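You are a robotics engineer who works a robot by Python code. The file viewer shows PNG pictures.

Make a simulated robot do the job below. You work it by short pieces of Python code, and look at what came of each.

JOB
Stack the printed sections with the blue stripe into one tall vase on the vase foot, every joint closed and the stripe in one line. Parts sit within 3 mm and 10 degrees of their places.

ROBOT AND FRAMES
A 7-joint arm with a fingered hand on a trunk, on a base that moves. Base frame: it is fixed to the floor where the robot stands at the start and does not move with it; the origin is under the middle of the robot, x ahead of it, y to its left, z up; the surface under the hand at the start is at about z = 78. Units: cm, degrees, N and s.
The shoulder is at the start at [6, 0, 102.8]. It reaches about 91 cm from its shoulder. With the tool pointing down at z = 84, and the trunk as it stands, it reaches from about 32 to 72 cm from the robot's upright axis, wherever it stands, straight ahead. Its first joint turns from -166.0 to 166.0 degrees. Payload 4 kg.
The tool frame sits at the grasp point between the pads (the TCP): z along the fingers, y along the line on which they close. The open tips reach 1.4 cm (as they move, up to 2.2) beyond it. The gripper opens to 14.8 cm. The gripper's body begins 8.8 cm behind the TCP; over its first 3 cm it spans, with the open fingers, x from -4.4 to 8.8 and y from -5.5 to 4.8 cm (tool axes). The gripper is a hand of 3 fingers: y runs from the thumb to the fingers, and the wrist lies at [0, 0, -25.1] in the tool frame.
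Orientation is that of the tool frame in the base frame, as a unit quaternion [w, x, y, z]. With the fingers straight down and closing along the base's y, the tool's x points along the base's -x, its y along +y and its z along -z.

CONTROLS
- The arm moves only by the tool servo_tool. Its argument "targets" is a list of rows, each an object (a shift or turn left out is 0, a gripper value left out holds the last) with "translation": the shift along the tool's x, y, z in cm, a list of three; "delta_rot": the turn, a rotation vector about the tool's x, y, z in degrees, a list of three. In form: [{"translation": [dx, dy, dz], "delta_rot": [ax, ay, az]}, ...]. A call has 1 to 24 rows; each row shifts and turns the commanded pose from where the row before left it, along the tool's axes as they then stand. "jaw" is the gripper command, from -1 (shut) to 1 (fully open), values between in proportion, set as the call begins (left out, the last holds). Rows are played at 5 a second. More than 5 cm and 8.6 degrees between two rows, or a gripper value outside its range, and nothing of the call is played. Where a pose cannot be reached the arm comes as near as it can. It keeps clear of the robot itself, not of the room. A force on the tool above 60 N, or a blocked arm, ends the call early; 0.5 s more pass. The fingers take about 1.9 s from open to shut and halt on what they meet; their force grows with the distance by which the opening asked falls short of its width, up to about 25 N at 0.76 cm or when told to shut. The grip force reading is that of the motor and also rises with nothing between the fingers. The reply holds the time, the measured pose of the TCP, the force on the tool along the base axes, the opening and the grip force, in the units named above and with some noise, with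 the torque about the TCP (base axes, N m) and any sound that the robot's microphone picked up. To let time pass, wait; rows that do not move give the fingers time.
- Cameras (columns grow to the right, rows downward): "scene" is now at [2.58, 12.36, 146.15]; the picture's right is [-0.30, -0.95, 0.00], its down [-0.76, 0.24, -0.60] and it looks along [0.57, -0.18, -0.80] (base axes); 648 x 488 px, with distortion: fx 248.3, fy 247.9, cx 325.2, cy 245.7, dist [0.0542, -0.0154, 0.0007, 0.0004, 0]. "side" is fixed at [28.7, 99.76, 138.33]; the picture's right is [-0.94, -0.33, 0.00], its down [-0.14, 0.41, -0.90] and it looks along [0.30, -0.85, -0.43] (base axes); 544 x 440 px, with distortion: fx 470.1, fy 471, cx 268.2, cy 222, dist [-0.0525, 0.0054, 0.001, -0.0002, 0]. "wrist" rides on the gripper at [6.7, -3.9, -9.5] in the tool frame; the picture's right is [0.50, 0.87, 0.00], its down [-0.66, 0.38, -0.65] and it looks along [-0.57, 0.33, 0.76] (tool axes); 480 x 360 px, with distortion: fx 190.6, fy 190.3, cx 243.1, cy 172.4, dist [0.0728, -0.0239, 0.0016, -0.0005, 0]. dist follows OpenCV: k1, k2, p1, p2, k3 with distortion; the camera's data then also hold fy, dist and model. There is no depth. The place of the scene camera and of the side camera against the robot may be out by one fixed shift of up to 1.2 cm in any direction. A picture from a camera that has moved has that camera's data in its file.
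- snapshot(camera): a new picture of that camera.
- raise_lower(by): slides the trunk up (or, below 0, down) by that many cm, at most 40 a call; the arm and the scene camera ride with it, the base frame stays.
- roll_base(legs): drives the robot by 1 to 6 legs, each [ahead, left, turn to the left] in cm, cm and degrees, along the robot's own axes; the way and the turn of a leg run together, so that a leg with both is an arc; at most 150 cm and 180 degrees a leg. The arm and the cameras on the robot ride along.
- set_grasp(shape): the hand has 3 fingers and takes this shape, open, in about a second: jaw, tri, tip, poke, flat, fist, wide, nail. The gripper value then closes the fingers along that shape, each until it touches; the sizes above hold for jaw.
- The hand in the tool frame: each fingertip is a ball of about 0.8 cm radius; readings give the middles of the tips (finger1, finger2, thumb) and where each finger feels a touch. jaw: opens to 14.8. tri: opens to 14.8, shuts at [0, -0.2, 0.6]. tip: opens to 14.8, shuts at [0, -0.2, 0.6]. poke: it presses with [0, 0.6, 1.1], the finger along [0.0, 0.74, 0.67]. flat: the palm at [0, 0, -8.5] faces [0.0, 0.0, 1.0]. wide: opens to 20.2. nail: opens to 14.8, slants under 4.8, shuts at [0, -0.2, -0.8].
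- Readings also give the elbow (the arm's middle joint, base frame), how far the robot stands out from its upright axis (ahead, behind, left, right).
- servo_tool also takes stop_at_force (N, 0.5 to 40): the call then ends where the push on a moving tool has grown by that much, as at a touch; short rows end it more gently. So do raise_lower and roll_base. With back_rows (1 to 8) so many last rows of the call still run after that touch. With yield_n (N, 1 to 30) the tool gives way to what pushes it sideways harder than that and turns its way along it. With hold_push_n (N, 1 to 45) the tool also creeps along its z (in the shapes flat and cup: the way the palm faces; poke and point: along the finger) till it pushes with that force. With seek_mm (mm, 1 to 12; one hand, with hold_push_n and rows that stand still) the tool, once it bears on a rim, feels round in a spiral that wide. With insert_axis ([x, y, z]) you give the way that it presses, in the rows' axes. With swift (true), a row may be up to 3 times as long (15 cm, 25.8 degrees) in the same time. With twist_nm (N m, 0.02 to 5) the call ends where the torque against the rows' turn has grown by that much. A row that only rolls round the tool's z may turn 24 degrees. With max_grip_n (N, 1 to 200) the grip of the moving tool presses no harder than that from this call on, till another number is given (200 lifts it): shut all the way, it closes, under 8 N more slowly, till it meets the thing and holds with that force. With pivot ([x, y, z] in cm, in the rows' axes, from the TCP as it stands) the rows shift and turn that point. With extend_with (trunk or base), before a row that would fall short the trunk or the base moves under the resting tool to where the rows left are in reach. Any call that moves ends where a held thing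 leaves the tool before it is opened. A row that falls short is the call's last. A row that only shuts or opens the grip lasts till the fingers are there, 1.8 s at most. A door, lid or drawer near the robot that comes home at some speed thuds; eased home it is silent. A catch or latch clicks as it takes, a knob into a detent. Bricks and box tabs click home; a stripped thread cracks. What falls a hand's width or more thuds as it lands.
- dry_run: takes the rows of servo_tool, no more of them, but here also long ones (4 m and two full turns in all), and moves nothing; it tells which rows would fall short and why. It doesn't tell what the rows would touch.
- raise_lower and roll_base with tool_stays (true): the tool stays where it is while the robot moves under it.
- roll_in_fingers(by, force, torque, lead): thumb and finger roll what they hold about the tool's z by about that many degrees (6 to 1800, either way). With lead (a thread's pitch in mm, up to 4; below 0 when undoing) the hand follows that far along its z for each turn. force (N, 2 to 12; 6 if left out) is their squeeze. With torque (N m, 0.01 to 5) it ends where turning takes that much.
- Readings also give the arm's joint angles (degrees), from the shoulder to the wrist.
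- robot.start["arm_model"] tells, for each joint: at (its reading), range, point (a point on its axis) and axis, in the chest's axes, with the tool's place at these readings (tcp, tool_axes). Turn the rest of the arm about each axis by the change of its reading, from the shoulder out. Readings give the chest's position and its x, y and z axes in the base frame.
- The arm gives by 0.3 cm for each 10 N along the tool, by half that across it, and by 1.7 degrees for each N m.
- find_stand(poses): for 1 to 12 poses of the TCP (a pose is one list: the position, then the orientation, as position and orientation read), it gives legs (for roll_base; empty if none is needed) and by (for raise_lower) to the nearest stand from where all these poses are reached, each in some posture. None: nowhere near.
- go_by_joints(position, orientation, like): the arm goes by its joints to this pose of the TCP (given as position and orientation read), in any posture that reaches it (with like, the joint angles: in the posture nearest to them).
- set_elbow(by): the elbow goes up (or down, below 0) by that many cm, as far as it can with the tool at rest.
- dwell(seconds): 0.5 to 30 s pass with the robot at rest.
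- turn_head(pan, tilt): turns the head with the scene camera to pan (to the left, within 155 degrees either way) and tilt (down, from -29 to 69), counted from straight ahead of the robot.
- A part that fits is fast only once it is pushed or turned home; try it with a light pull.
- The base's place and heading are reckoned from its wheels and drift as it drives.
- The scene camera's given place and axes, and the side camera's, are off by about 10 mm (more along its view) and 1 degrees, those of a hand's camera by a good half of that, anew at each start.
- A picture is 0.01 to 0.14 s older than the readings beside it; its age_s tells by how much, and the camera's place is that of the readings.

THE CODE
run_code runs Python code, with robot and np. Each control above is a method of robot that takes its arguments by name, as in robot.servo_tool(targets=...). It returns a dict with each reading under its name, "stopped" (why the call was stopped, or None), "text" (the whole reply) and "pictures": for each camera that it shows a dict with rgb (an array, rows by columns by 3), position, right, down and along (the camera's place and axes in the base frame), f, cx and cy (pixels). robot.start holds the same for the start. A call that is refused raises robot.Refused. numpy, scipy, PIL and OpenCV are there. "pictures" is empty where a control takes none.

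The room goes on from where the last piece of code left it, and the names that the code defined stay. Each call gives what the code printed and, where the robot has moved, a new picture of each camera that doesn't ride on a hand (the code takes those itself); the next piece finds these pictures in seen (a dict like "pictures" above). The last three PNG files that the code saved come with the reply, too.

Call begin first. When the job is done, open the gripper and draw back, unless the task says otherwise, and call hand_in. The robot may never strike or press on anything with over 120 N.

Request:
begin()

```text
The code runs in /workdir/runs/start0.
time_s: 0.0
position: [30.78, -16.54, 112.23]
orientation: [0.0, 0.0, 1.0, 0.0]
ft_force: [0.1, 1.2, -0.4]
torque: [-0.01, 0.01, 0.01]
finger_gap: 14.78
grip_force: 0.1
shape: jaw
fingertips: [[7.06, 4.11, 0.6], [-7.12, 4.14, 0.57], [-0.02, -8.24, 0.54]]
joint angles: [35.7, -11.0, 1.5, 106.0, 0.3, 85.0, -124.2]
elbow: [3.47, 1.61, 136.63]
trunk travel left (down, up): [-46.3, 12.7]
robot x, y, heading: [-0.27, 0.03, -0.2]
stands out: [38.9, 28.5, 31.8, 26.1]
chest position: [0.09, -0.11, 102.89]
chest axes: [[1.0, 0.0, 0.0], [0.0, 1.0, 0.0], [0.0, 0.0, 1.0]]
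head pan, tilt: [-17.7, 53.3]
at 0 s; pictures: scene, side
```

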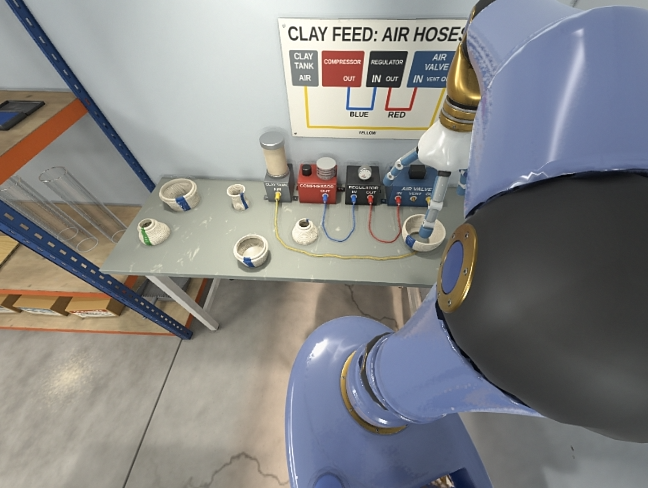

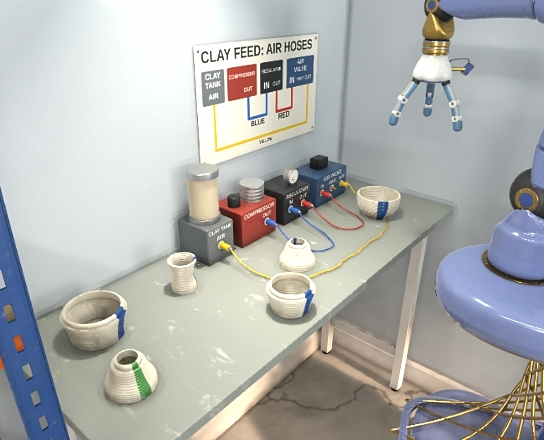

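```python
import numpy as np, cv2
from PIL import Image
s=robot.start
for k,v in s.items():
    if k not in('pictures','text'): print(k,v)
for c,p in s['pictures'].items():
    print(c,{k:v for k,v in p.items() if k!='rgb'})
def save(rgb,name,box=None,z=1):
    im=Image.fromarray(np.asarray(rgb).astype(np.uint8))
    if box: im=im.crop(box)
    if z!=1: im=im.resize((int(im.width*z),int(im.height*z)),Image.BICUBIC)
    im.save(name)
save(s['pictures']['scene']['rgb'],'a.png',(100,110,480,300),3.5)
save(s['pictures']['side']['rgb'],'b.png',(30,140,460,430),3)
w=robot.snapshot(camera='wrist')
print(w['text'])
save(w['pictures']['wrist']['rgb'],'c.png',None,2)
print({k:v for k,v in w['pictures']['wrist'].items() if k!='rgb'})
```

```text
stopped None
time_s 0.0
position [30.78, -16.54, 112.23]
orientation [0.0, 0.0, 1.0, 0.0]
ft_force [0.1, 1.2, -0.4]
torque [-0.01, 0.01, 0.01]
finger_gap 14.78
grip_force 0.1
shape jaw
fingertips [[7.06, 4.11, 0.6], [-7.12, 4.14, 0.57], [-0.02, -8.24, 0.54]]
joint angles [35.7, -11.0, 1.5, 106.0, 0.3, 85.0, -124.2]
elbow [3.47, 1.61, 136.63]
trunk travel left (down, up) [-46.3, 12.7]
robot x, y, heading [-0.27, 0.03, -0.2]
stands out [38.9, 28.5, 31.8, 26.1]
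chest position [0.09, -0.11, 102.89]
chest axes [[1.0, 0.0, 0.0], [0.0, 1.0, 0.0], [0.0, 0.0, 1.0]]
head pan, tilt [-17.7, 53.3]
arm_model {'at': [35.65, -11.01, 1.51, 106.01, 0.29, 85.0, -124.19], 'range': [[-164.0, 164.0], [-84.0, 118.0], [-147.0, 147.0], [2.0, 147.0], [-164.0, 164.0], [-115.0, 115.0], [-172.0, 172.0]], 'point': [[6.0, 0.0, -16.17], [6.0, 0.0, 0.02], [4.43, 1.12, 9.93], [3.74, 1.73, 33.76], [12.55, -4.23, 36.49], [30.67, -16.54, 34.57], [30.67, -16.54, 27.57]], 'axis': [[0.0, 0.0, -1.0], [0.5829, 0.8126, 0.0], [-0.1552, 0.1113, 0.9816], [0.5616, 0.8274, -0.005], [0.824, -0.5598, -0.0873], [0.562, 0.8272, 0.0], [-0.0001, 0.0, -1.0]], 'slides': [False, False, False, False, False, False, False], 'tcp': [30.66, -16.54, 9.5], 'tool_axes': [[-1.0, 0.0, 0.0001], [0.0, 1.0, 0.0], [-0.0001, 0.0, -1.0]]}
scene {'position': array([  2.58,  12.36, 146.15]), 'right': array([-0.3042, -0.9526,  0.    ]), 'down': array([-0.7636,  0.2439, -0.5979]), 'along': array([ 0.5695, -0.1819, -0.8016]), 'f': 248.3, 'cx': 325.2, 'cy': 245.7, 'fy': 247.9, 'dist': array([ 0.0542, -0.0154,  0.0007,  0.0004,  0.    ]), 'model': 'radial', 'age_s': 0.046}
wrist {'position': array([ 23.82, -20.38, 121.74]), 'right': array([-4.999e-01,  8.661e-01,  8.000e-04]), 'down': array([0.6563, 0.3782, 0.6529]), 'along': array([ 0.5652,  0.3269, -0.7575]), 'f': 190.6, 'cx': 243.1, 'cy': 172.4, 'fy': 190.3, 'dist': array([ 0.0728, -0.0239,  0.0016, -0.0005,  0.    ]), 'model': 'radial', 'age_s': 0.054}
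side {'position': array([ 28.7 ,  99.76, 138.33]), 'right': array([-0.9435, -0.3314,  0.    ]), 'down': array([-0.1436,  0.4088, -0.9013]), 'along': array([ 0.2987, -0.8503, -0.4333]), 'f': 470.1, 'cx': 268.2, 'cy': 222.0, 'fy': 471.0, 'dist': array([-0.0525,  0.0054,  0.001 , -0.0002,  0.    ]), 'model': 'radial', 'age_s': 0.113}
taken
{'position': array([ 23.82, -20.38, 121.74]), 'right': array([-4.999e-01,  8.661e-01,  8.000e-04]), 'down': array([0.6563, 0.3782, 0.6529]), 'along': array([ 0.5652,  0.3269, -0.7575]), 'f': 190.6, 'cx': 243.1, 'cy': 172.4, 'fy': 190.3, 'dist': array([ 0.0728, -0.0239,  0.0016, -0.0005,  0.    ]), 'model': 'radial', 'age_s': 0.054}
at 0 s; pictures: a.png, b.png, c.png
```

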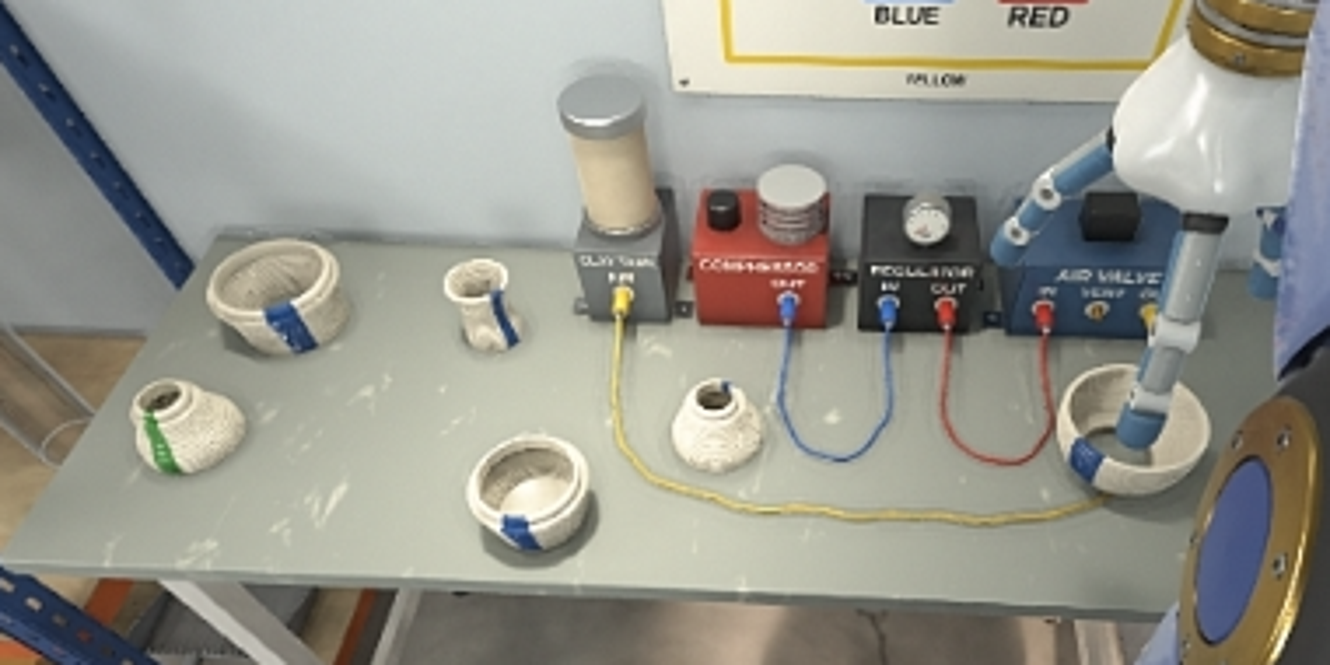

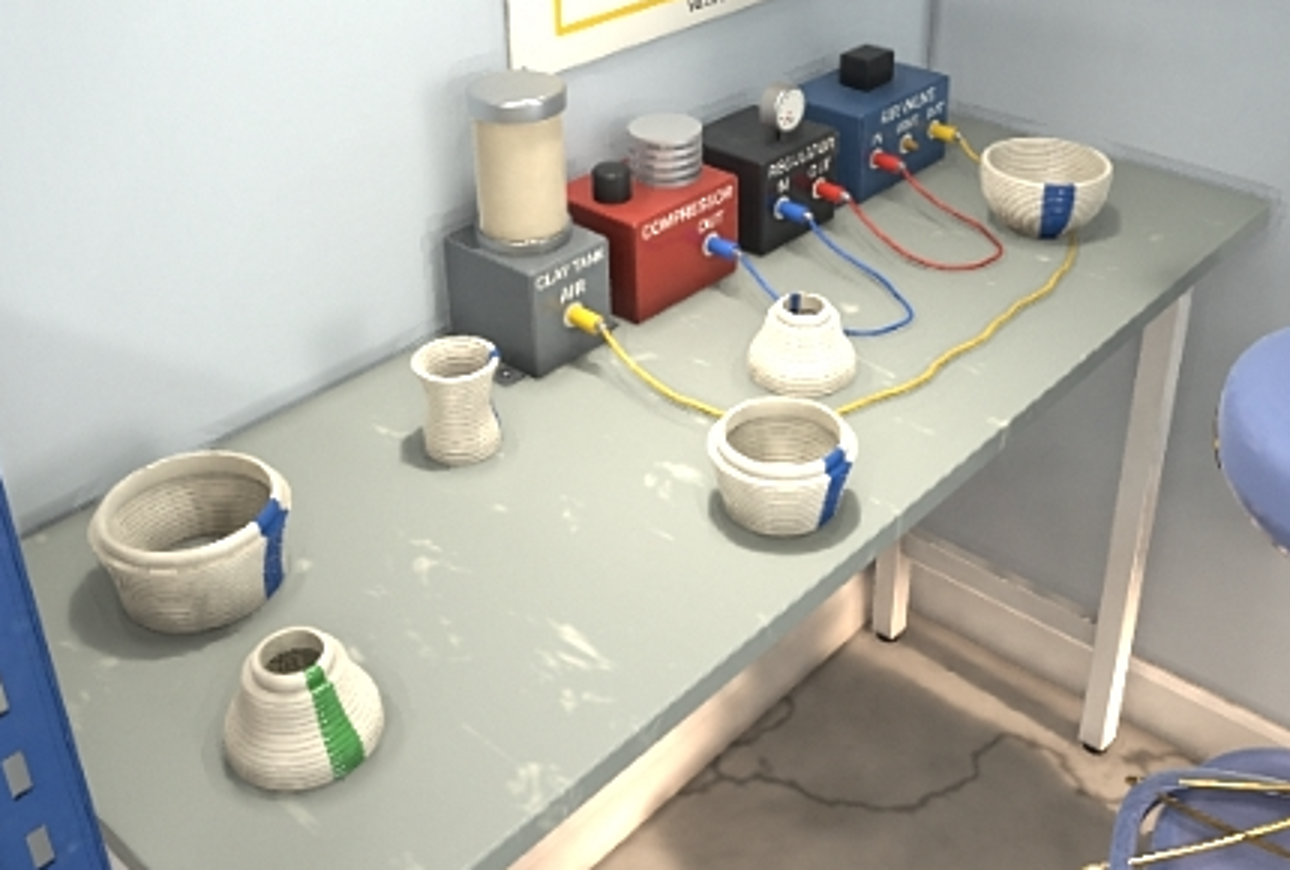

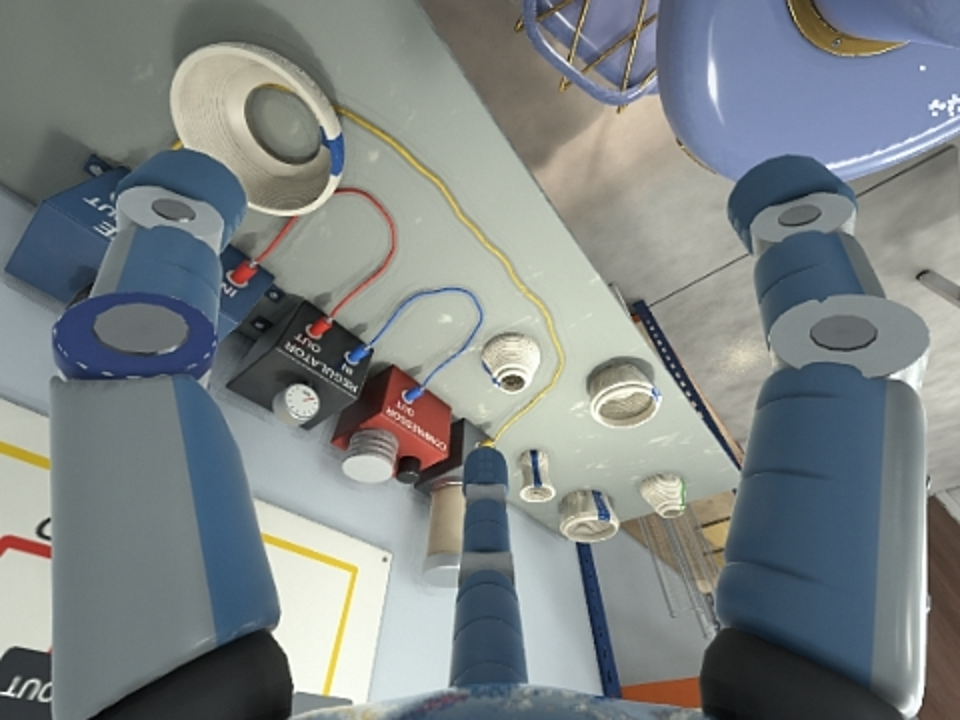

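```python
from scipy.spatial.transform import Rotation as Rot
def K(p): return np.array([[p['f'],0,p['cx']],[0,p['fy'],p['cy']],[0,0,1.]])
def Rc(p): return np.array([p['right'],p['down'],p['along']],float)
def ray(p,u,v):
    x=cv2.undistortPointsIter(np.array([[[u,v]]],float),K(p),np.array(p['dist'],float),None,None,(3,50,1e-9))[0,0]
    d=Rc(p).T@np.array([x[0],x[1],1.]); return np.array(p['position'],float),d/np.linalg.norm(d)
def onz(p,u,v,z):
    o,d=ray(p,u,v); return o+d*(z-o[2])/d[2]
def proj(p,P):
    P=np.atleast_2d(np.array(P,float)); X=(P-p['position'])@Rc(p).T
    x=X[:,0]/X[:,2]; y=X[:,1]/X[:,2]; r2=x*x+y*y; k1,k2,p1,p2,k3=p['dist']
    f=1+k1*r2+k2*r2*r2+k3*r2**3
    xd=x*f+2*p1*x*y+p2*(r2+2*x*x); yd=y*f+p1*(r2+2*y*y)+2*p2*x*y
    return np.c_[p['f']*xd+p['cx'],p['fy']*yd+p['cy']]
def tri(obs):
    A=np.zeros((3,3));b=np.zeros(3);rs=[]
    for p,u,v in obs:
        o,d=ray(p,u,v);M=np.eye(3)-np.outer(d,d);A+=M;b+=M@o;rs.append((o,M))
    X=np.linalg.solve(A,b); return X.round(2),[round(float(np.linalg.norm(M@(X-o))),2) for o,M in rs]
S0=s['pictures']['scene'];D0=s['pictures']['side'];W0=w['pictures']['wrist']
def a(u,v): return (S0,100+u/3.5,110+v/3.5)
def b(u,v): return (D0,30+u/3,140+v/3)
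def c(u,v): return (W0,u/2,v/2)
print('foot top',tri([a(530,482),b(783,432),c(626,402)]))
print('big top',tri([a(275,278),b(190,503),c(590,528)]))
print('neck top',tri([a(477,280),b(455,357),c(538,494)]))
print('shoulder top',tri([a(714,396),b(802,304),c(513,382)]))
print('green top',tri([a(162,397),b(292,652),c(671,510)]))
print('bowl top',tri([a(1135,420),b(1046,160),c(255,128)]))
print('tank top',tri([a(602,102),b(517,90)]))
print('table corner near left',onz(*a(0,560),78), 'far left',onz(*a(218,235),78),'near edge',onz(*a(1170,610),78),onz(*b(1272,203),78),onz(*b(480,862),78))
```

```text
foot top (array([51.89, 19.95, 84.13]), [0.75, 0.21, 0.58])
big top (array([85.58, 41.02, 84.65]), [0.82, 0.49, 0.37])
neck top (array([76.94, 21.28, 86.45]), [0.86, 0.56, 0.33])
shoulder top (array([55.79,  2.37, 85.02]), [0.88, 0.49, 0.41])
green top (array([71.6 , 50.34, 84.26]), [0.91, 0.54, 0.47])
bowl top (array([ 40.59, -32.67,  85.99]), [0.98, 0.2, 0.85])
tank top (array([ 78.5 ,   5.77, 102.03]), [0.7, 0.7])
table corner near left [63.31873075 66.23337896 78.        ] far left [106.13059406  51.13157029  78.        ] near edge [ 26.98494416 -30.20810784  78.        ] [ 17.84007795 -48.28185165  78.        ] [57.33507088 55.09597755 78.        ]
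at 0 s; pictures: none, as the robot has not moved
```

```python
def q2R(q): return Rot.from_quat([q[1],q[2],q[3],q[0]]).as_matrix()
def R2q(R):
    q=Rot.from_matrix(R).as_quat(); return [float(q[3]),float(q[0]),float(q[1]),float(q[2])]
LAST=dict(s)
def upd(r):
    global LAST
    if 'position' in r: LAST=r
    return r
def pose(r=None):
    r=r or LAST; return np.array(r['position'],float),q2R(r['orientation'])
def brief(r=None):
    r=r or LAST
    print({k:r.get(k) for k in ['stopped','time_s','position','orientation','ft_force','torque','finger_gap','grip_force','joint angles']})
def rows_to(P,R,P0=None,R0=None,step=4.0,astep=7.0):
    if P0 is None: P0,R0=pose()
    P=np.array(P,float); rv=Rot.from_matrix(R0.T@R).as_rotvec()
    n=int(max(1,np.ceil(np.linalg.norm(P-P0)/step),np.ceil(np.degrees(np.linalg.norm(rv))/astep)))
    rows=[];Rk=R0
    for i in range(n):
        rows.append({'translation':[float(x) for x in Rk.T@(P-P0)/n],'delta_rot':[float(x) for x in np.degrees(rv)/n]})
        Rk=Rk@Rot.from_rotvec(rv/n).as_matrix()
    return rows
Z={'translation':[0,0,0],'delta_rot':[0,0,0]}
def jaw(v,n=3,**k): return upd(robot.servo_tool(targets=[Z]*n,jaw=v,**k))
ims=[];ims2=[]
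r=upd(robot.turn_head(pan=-45,tilt=40))
for v in [1,0,-0.6,-1]:
    r=jaw(v); print(v,r['finger_gap'],r['fingertips'],r['grip_force'],list(r['pictures']))
    p=robot.snapshot(camera='side')['pictures']['side']; ims.append(p['rgb'][0:150,370:500])
    p=robot.snapshot(camera='wrist')['pictures']['wrist']; ims2.append(p['rgb'])
print(r['text'])
save(np.hstack(ims),'a.png',None,3)
save(np.vstack([np.hstack(ims2[:2]),np.hstack(ims2[2:])]),'b.png')
r=jaw(1)
```

```text
1 14.78 [[7.06, 4.11, 0.6], [-7.12, 4.14, 0.57], [-0.02, -8.24, 0.54]] 0.0 []
0 7.29 [[3.85, 2.18, 0.58], [-3.88, 2.25, 0.57], [0.0, -4.41, 0.57]] 0.1 []
-0.6 3.02 [[1.91, 1.05, 0.64], [-1.85, 1.11, 0.64], [0.02, -2.3, 0.6]] 0.0 []
-1 0.03 [[0.48, 0.37, 0.6], [-0.47, 0.34, 0.61], [0.04, -0.61, 0.57]] 24.6 []
time_s: 7.9
position: [30.78, -16.54, 112.23]
orientation: [0.0, 0.0, 1.0, 0.0]
ft_force: [-0.2, 0.6, -0.2]
mean force: [0.24, 0.21, 0.14]
torque: [-0.03, -0.01, -0.01]
finger_gap: 0.03
grip_force: 24.6
shape: jaw
fingertips: [[0.48, 0.37, 0.6], [-0.47, 0.34, 0.61], [0.04, -0.61, 0.57]]
joint angles: [35.7, -11.0, 1.5, 106.0, 0.3, 85.0, -124.2]
elbow: [3.47, 1.61, 136.63]
joints allow a turn about the tool's z of: [360.0, -50.0]
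trunk travel left (down, up): [-46.3, 12.7]
robot x, y, heading: [-0.27, 0.03, -0.2]
stands out: [35.9, 28.5, 34.2, 26.1]
chest position: [0.09, -0.11, 102.89]
chest axes: [[1.0, 0.0, 0.0], [0.0, 1.0, 0.0], [0.0, 0.0, 1.0]]
head pan, tilt: [-45.0, 40.0]
at 10 s; pictures: scene, side, a.png, b.png
```

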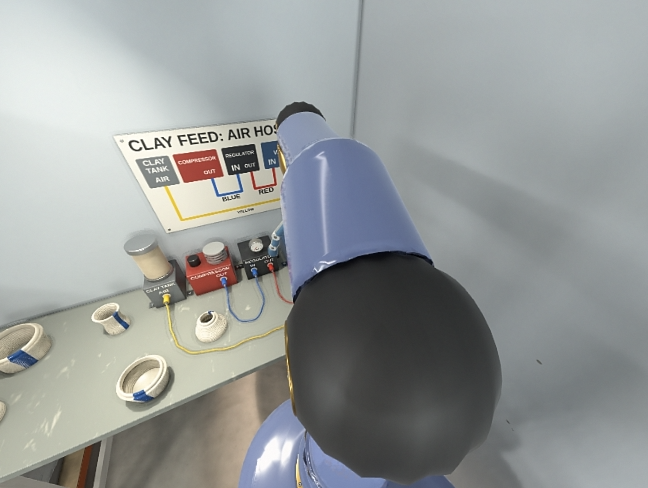

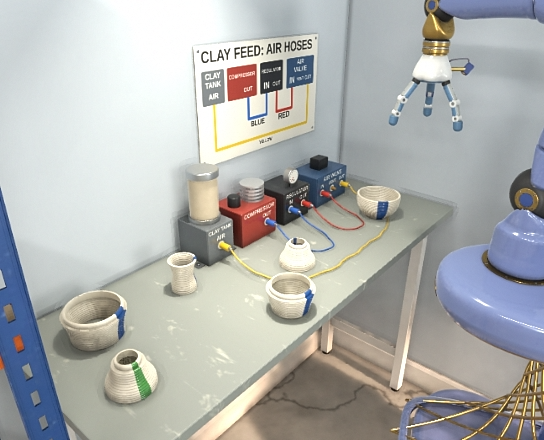

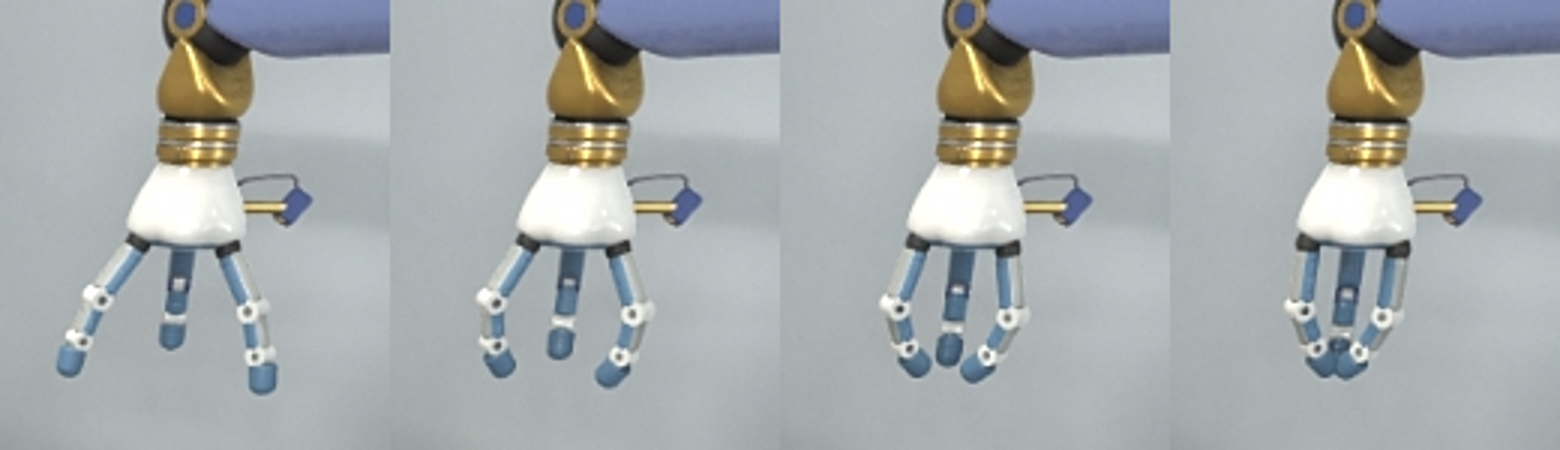

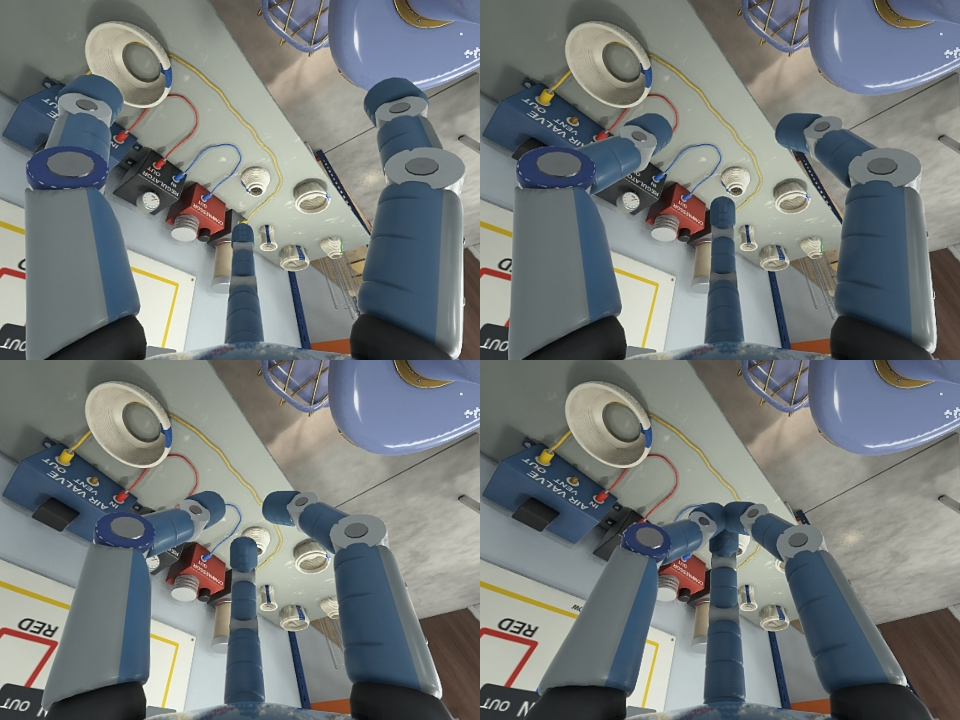

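```python
V={}
for pan in [30,90,150,-150,-100]:
    r=upd(robot.turn_head(pan=pan,tilt=45))
    V[pan]=robot.snapshot(camera='scene')['pictures']['scene']
save(np.vstack([np.hstack([V[30]['rgb'],V[90]['rgb']]),np.hstack([V[150]['rgb'],V[-150]['rgb']])]),'a.png')
save(V[-100]['rgb'],'b.png')
r=upd(robot.turn_head(pan=0,tilt=50))
```

```text
at 23 s; pictures: scene, side, a.png, b.png
```

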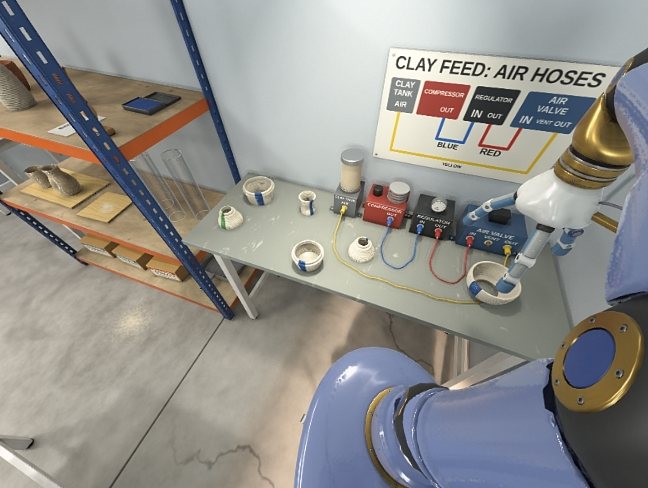

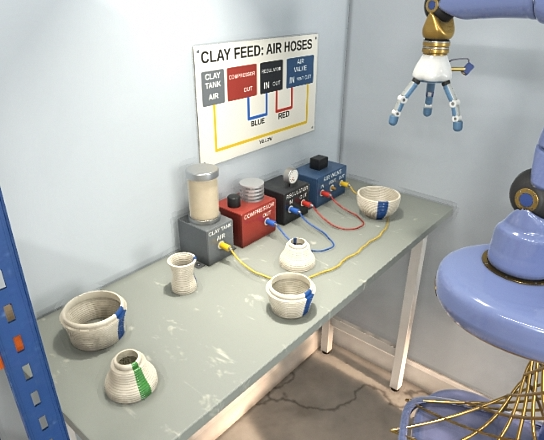

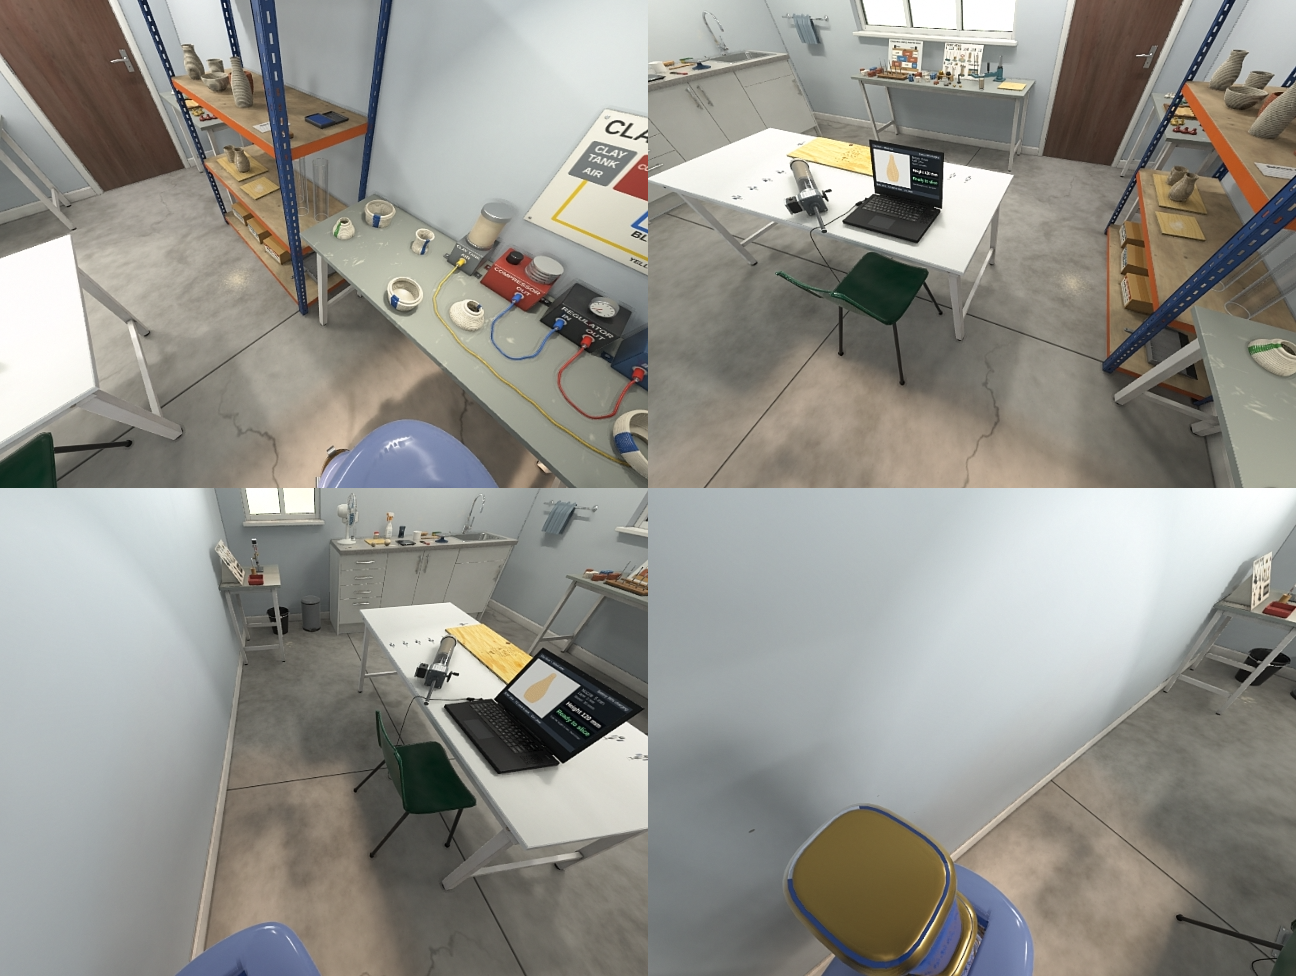

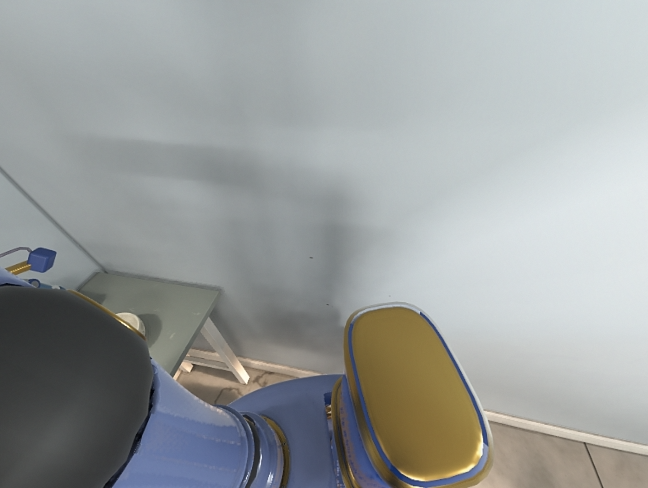

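```python
TH=np.radians(-20.6); N=np.array([np.cos(TH),np.sin(TH),0]); T=np.array([-np.sin(TH),np.cos(TH),0]); UP=np.array([0,0,1.])
def uv(P): P=np.array(P,float); return np.array([P@N,P@T,P[2]]).round(2)
def xyz(u,v,z): return u*N+v*T+z*UP
print('wall',uv(onz(V[150],226,300,0)),uv(onz(V[150],208,460,0)),uv(onz(V[-150],1052-648,778-488,0)))
print('chair legs',uv(onz(V[90],902-648,384,0)),uv(onz(V[90],841-648,355,0)),uv(onz(V[90],941-648,314,0)))
print('white table',uv(onz(V[90],960-648,340,0)),uv(onz(V[90],961-648,276,75)))
print('shelf post',uv(onz(V[30],304,314,0)),'table leg',uv(onz(V[30],324,324,0)))
def Rdown(yaw):
    # yaw=0: start orientation (thumb toward -y); positive = counterclockwise seen from above
    return Rot.from_euler('z',yaw,degrees=True).as_matrix()@np.diag([-1.,1,-1])
def move(P,R=None,step=4.0,astep=7.0,check=True,**k):
    if R is None: R=pose()[1]
    rows=rows_to(P,R,step=step,astep=astep)
    for i in range(0,len(rows),24):
        r=upd(robot.servo_tool(targets=rows[i:i+24],**k))
        if r['stopped']: print('STOPPED',r['stopped']); return r
    p,Rm=pose(); e=np.linalg.norm(p-P); ea=np.degrees(np.linalg.norm(Rot.from_matrix(Rm.T@R).as_rotvec()))
    if check and (e>0.3 or ea>1): print('pose error',(p-P).round(2),round(ea,1),r['text'])
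    return r
def dry(P,R,P0=None,R0=None):
    r=robot.dry_run(targets=rows_to(P,R,P0,R0,step=8,astep=15)); print(r['text']); return r
SH=[]
def wsnap(tag=''):
    p=robot.snapshot(camera='wrist')['pictures']['wrist']; p=dict(p); p['tool']=pose(); p['tag']=tag; p['tips']=LAST.get('fingertips'); p['base']=LAST.get('robot x, y, heading'); SH.append(p); return p
dry([40.6,-32.7,96],Rdown(0))
```

```text
wall [-125.87  -37.59    0.  ] [-42.77 -35.23   0.  ] [-126.04  -40.02    0.  ]
chair legs [-65.17  48.62   0.  ] [-106.2    49.78    0.  ] [-63.74  92.84   0.  ]
white table [-45.35  81.18   0.  ] [-38.56  73.06  75.  ]
shelf post [37.97 93.65  0.  ] table leg [43.69 79.88  0.  ]
every row is in reach
fingertips at the last pose, as now bent (base frame): [[33.4, -28.6, 95.4], [47.6, -28.6, 95.4], [40.5, -40.9, 95.4]]
at 23 s; pictures: scene, side
```

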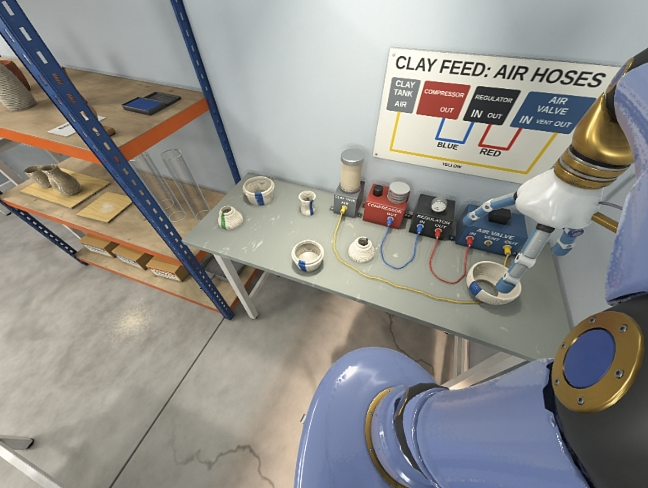

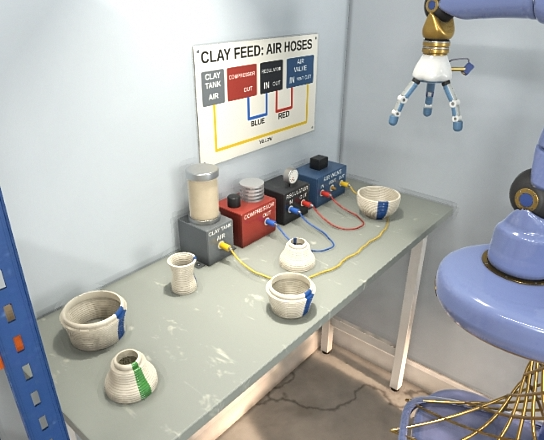

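```python
move([40.6,-32.7,100],Rdown(0)); brief(); p1=wsnap('bowl')
move([40.6,-32.7,91],Rdown(0)); brief(); p2=wsnap('bowl')
save(p1['rgb'],'a.png',None,2.5);save(p2['rgb'],'b.png',None,2.5)
```

```text
{'stopped': None, 'time_s': 24.9, 'position': [40.5, -32.81, 100.14], 'orientation': [-0.001, 0.0, 1.0, 0.002], 'ft_force': [-0.3, -0.4, 0.3], 'torque': [0.02, -0.01, 0.02], 'finger_gap': 14.7, 'grip_force': 0.1, 'joint angles': [40.7, 22.1, -3.7, 87.5, 1.5, 70.7, -134.6]}
pose error [ 0.01  0.19 -0.24] 0.0 time_s: 26.1
position: [40.61, -32.51, 90.76]
orientation: [0.0, 0.0, 1.0, 0.0]
ft_force: [0.6, 0.1, -0.3]
torque: [0.02, 0.02, -0.01]
finger_gap: 14.69
grip_force: 0.1
shape: jaw
fingertips: [[7.1, 4.1, 0.64], [-7.1, 4.19, 0.63], [0.0, -8.2, 0.58]]
joint angles: [40.8, 27.4, -3.1, 96.6, 1.7, 56.1, -134.5]
elbow: [20.15, -12.35, 130.9]
joints allow a turn about the tool's z of: [350.0, -80.0]
trunk travel left (down, up): [-46.3, 12.7]
robot x, y, heading: [-0.27, 0.03, -0.2]
stands out: [49.0, 28.5, 32.9, 41.6]
chest position: [0.1, -0.12, 102.89]
chest axes: [[1.0, 0.0, -0.0001], [0.0, 1.0, 0.0001], [0.0001, -0.0001, 1.0]]
head pan, tilt: [0.0, 50.0]
{'stopped': None, 'time_s': 26.1, 'position': [40.61, -32.51, 90.76], 'orientation': [0.0, 0.0, 1.0, 0.0], 'ft_force': [0.6, 0.1, -0.3], 'torque': [0.02, 0.02, -0.01], 'finger_gap': 14.69, 'grip_force': 0.1, 'joint angles': [40.8, 27.4, -3.1, 96.6, 1.7, 56.1, -134.5]}
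at 26 s; pictures: scene, side, a.png, b.png
```

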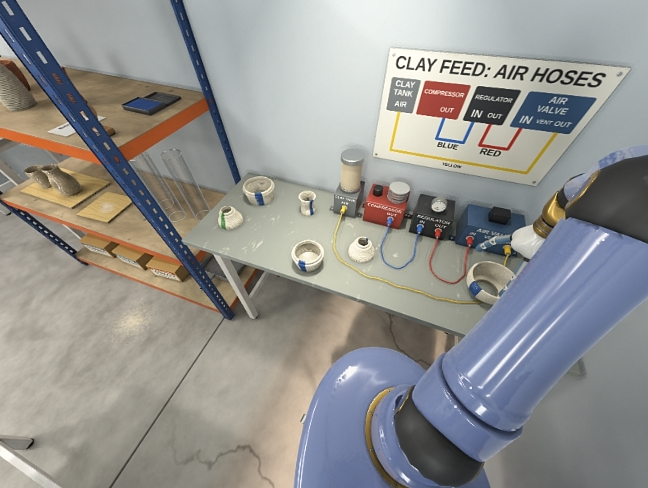

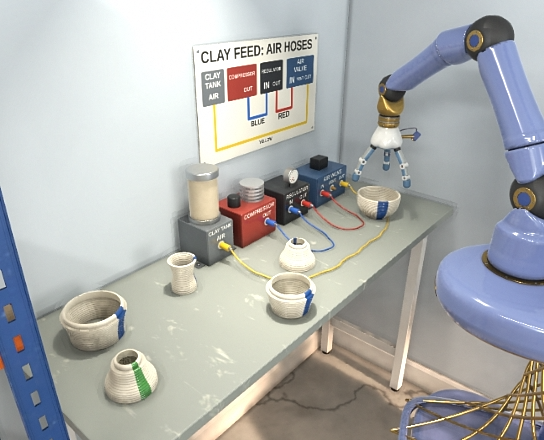

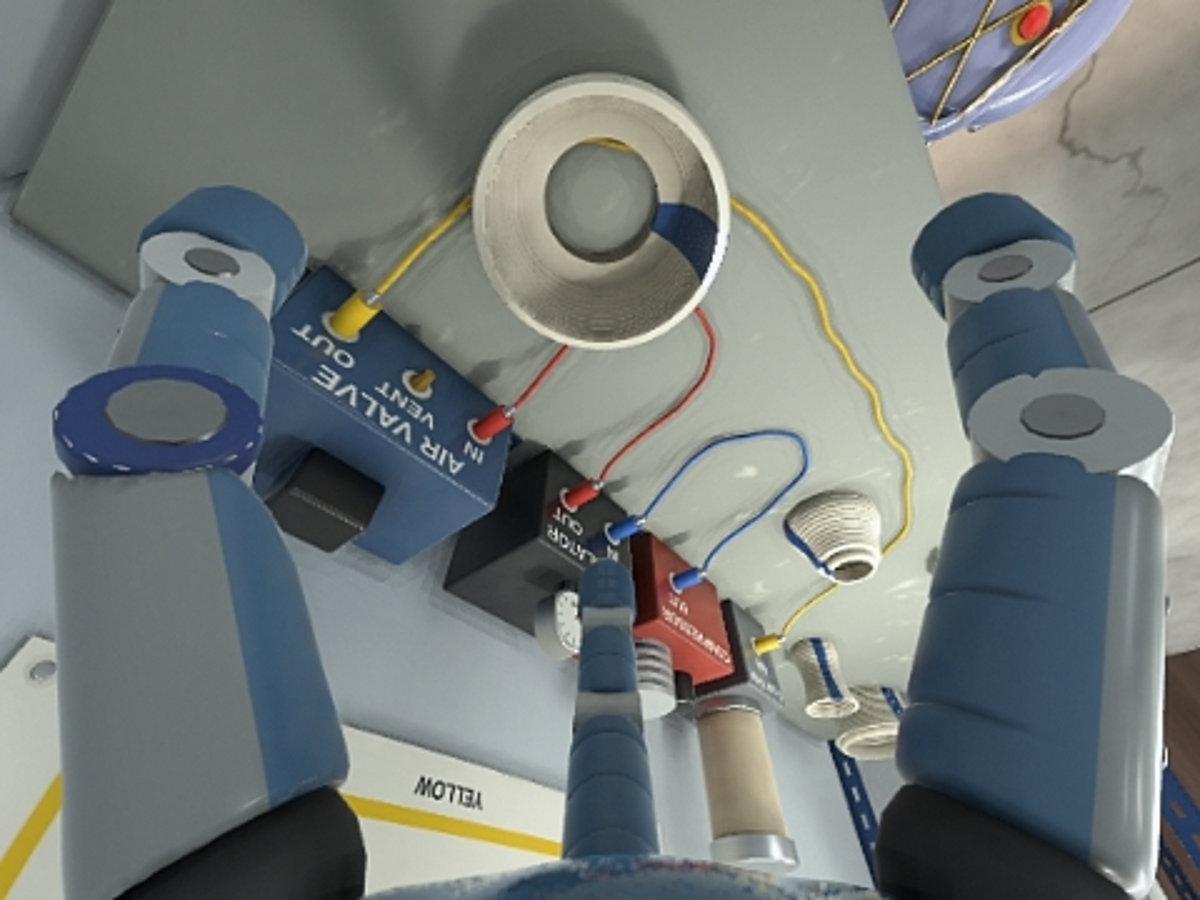

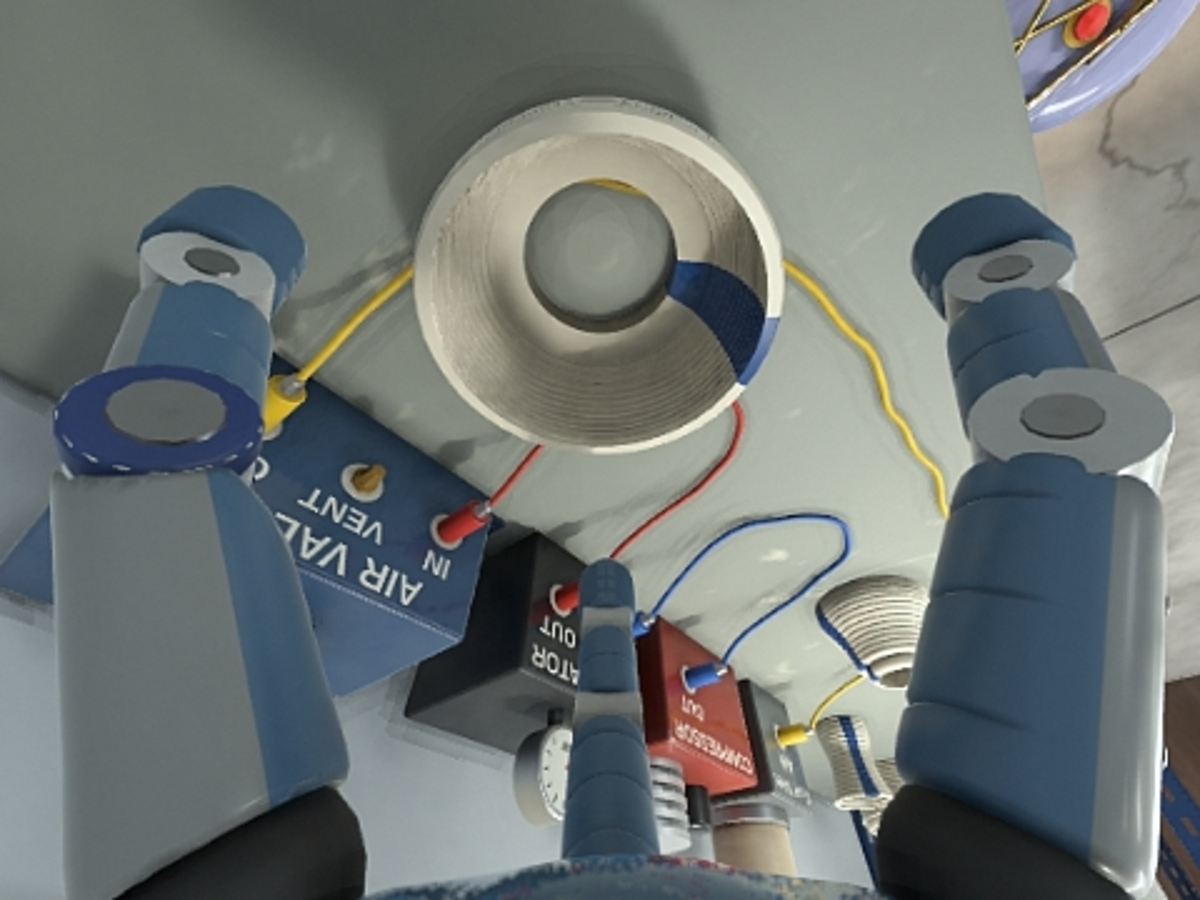

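```python
for yaw in [-70,-140]:
    move([40.6,-32.7,92],Rdown(yaw),check=False); brief(); wsnap('bowl')
move([42,-20,95],Rdown(-130),check=False); brief(); wsnap('bowl')
move([43,-15,86],Rdown(-130),check=False); brief(); wsnap('bowl')
save(np.hstack([SH[-4]['rgb'],SH[-3]['rgb']]),'a.png',None,1.6);save(SH[-2]['rgb'],'b.png',None,2.5);save(SH[-1]['rgb'],'c.png',None,2.5)
```

```text
{'stopped': None, 'time_s': 28.7, 'position': [40.57, -32.76, 91.91], 'orientation': [0.001, 0.573, 0.82, -0.002], 'ft_force': [-0.4, -0.2, -1.0], 'torque': [-0.01, -0.01, -0.01], 'finger_gap': 14.69, 'grip_force': 0.2, 'joint angles': [30.4, 27.3, -17.2, 95.8, 8.9, 58.1, -70.6]}
{'stopped': None, 'time_s': 31.3, 'position': [40.66, -32.7, 92.28], 'orientation': [0.0, 0.939, 0.343, 0.002], 'ft_force': [0.1, -0.1, -1.4], 'torque': [0.0, -0.01, -0.03], 'finger_gap': 14.69, 'grip_force': 0.1, 'joint angles': [20.3, 29.4, -31.1, 95.4, 17.3, 59.9, -7.0]}
{'stopped': None, 'time_s': 32.5, 'position': [42.13, -19.98, 94.91], 'orientation': [0.0, 0.908, 0.42, -0.003], 'ft_force': [-0.5, 0.0, -0.6], 'torque': [0.0, -0.02, -0.02], 'finger_gap': 14.69, 'grip_force': 0.1, 'joint angles': [4.5, 16.5, -28.7, 107.8, 9.0, 58.1, 3.3]}
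{'stopped': None, 'time_s': 33.5, 'position': [42.85, -15.07, 85.82], 'orientation': [0.001, 0.906, 0.423, 0.002], 'ft_force': [0.2, -0.4, 0.1], 'torque': [0.02, -0.01, 0.0], 'finger_gap': 14.69, 'grip_force': 0.0, 'joint angles': [-0.5, 23.3, -26.8, 117.5, 15.5, 42.2, 3.9]}
at 33 s; pictures: scene, side, a.png, b.png, c.png
```

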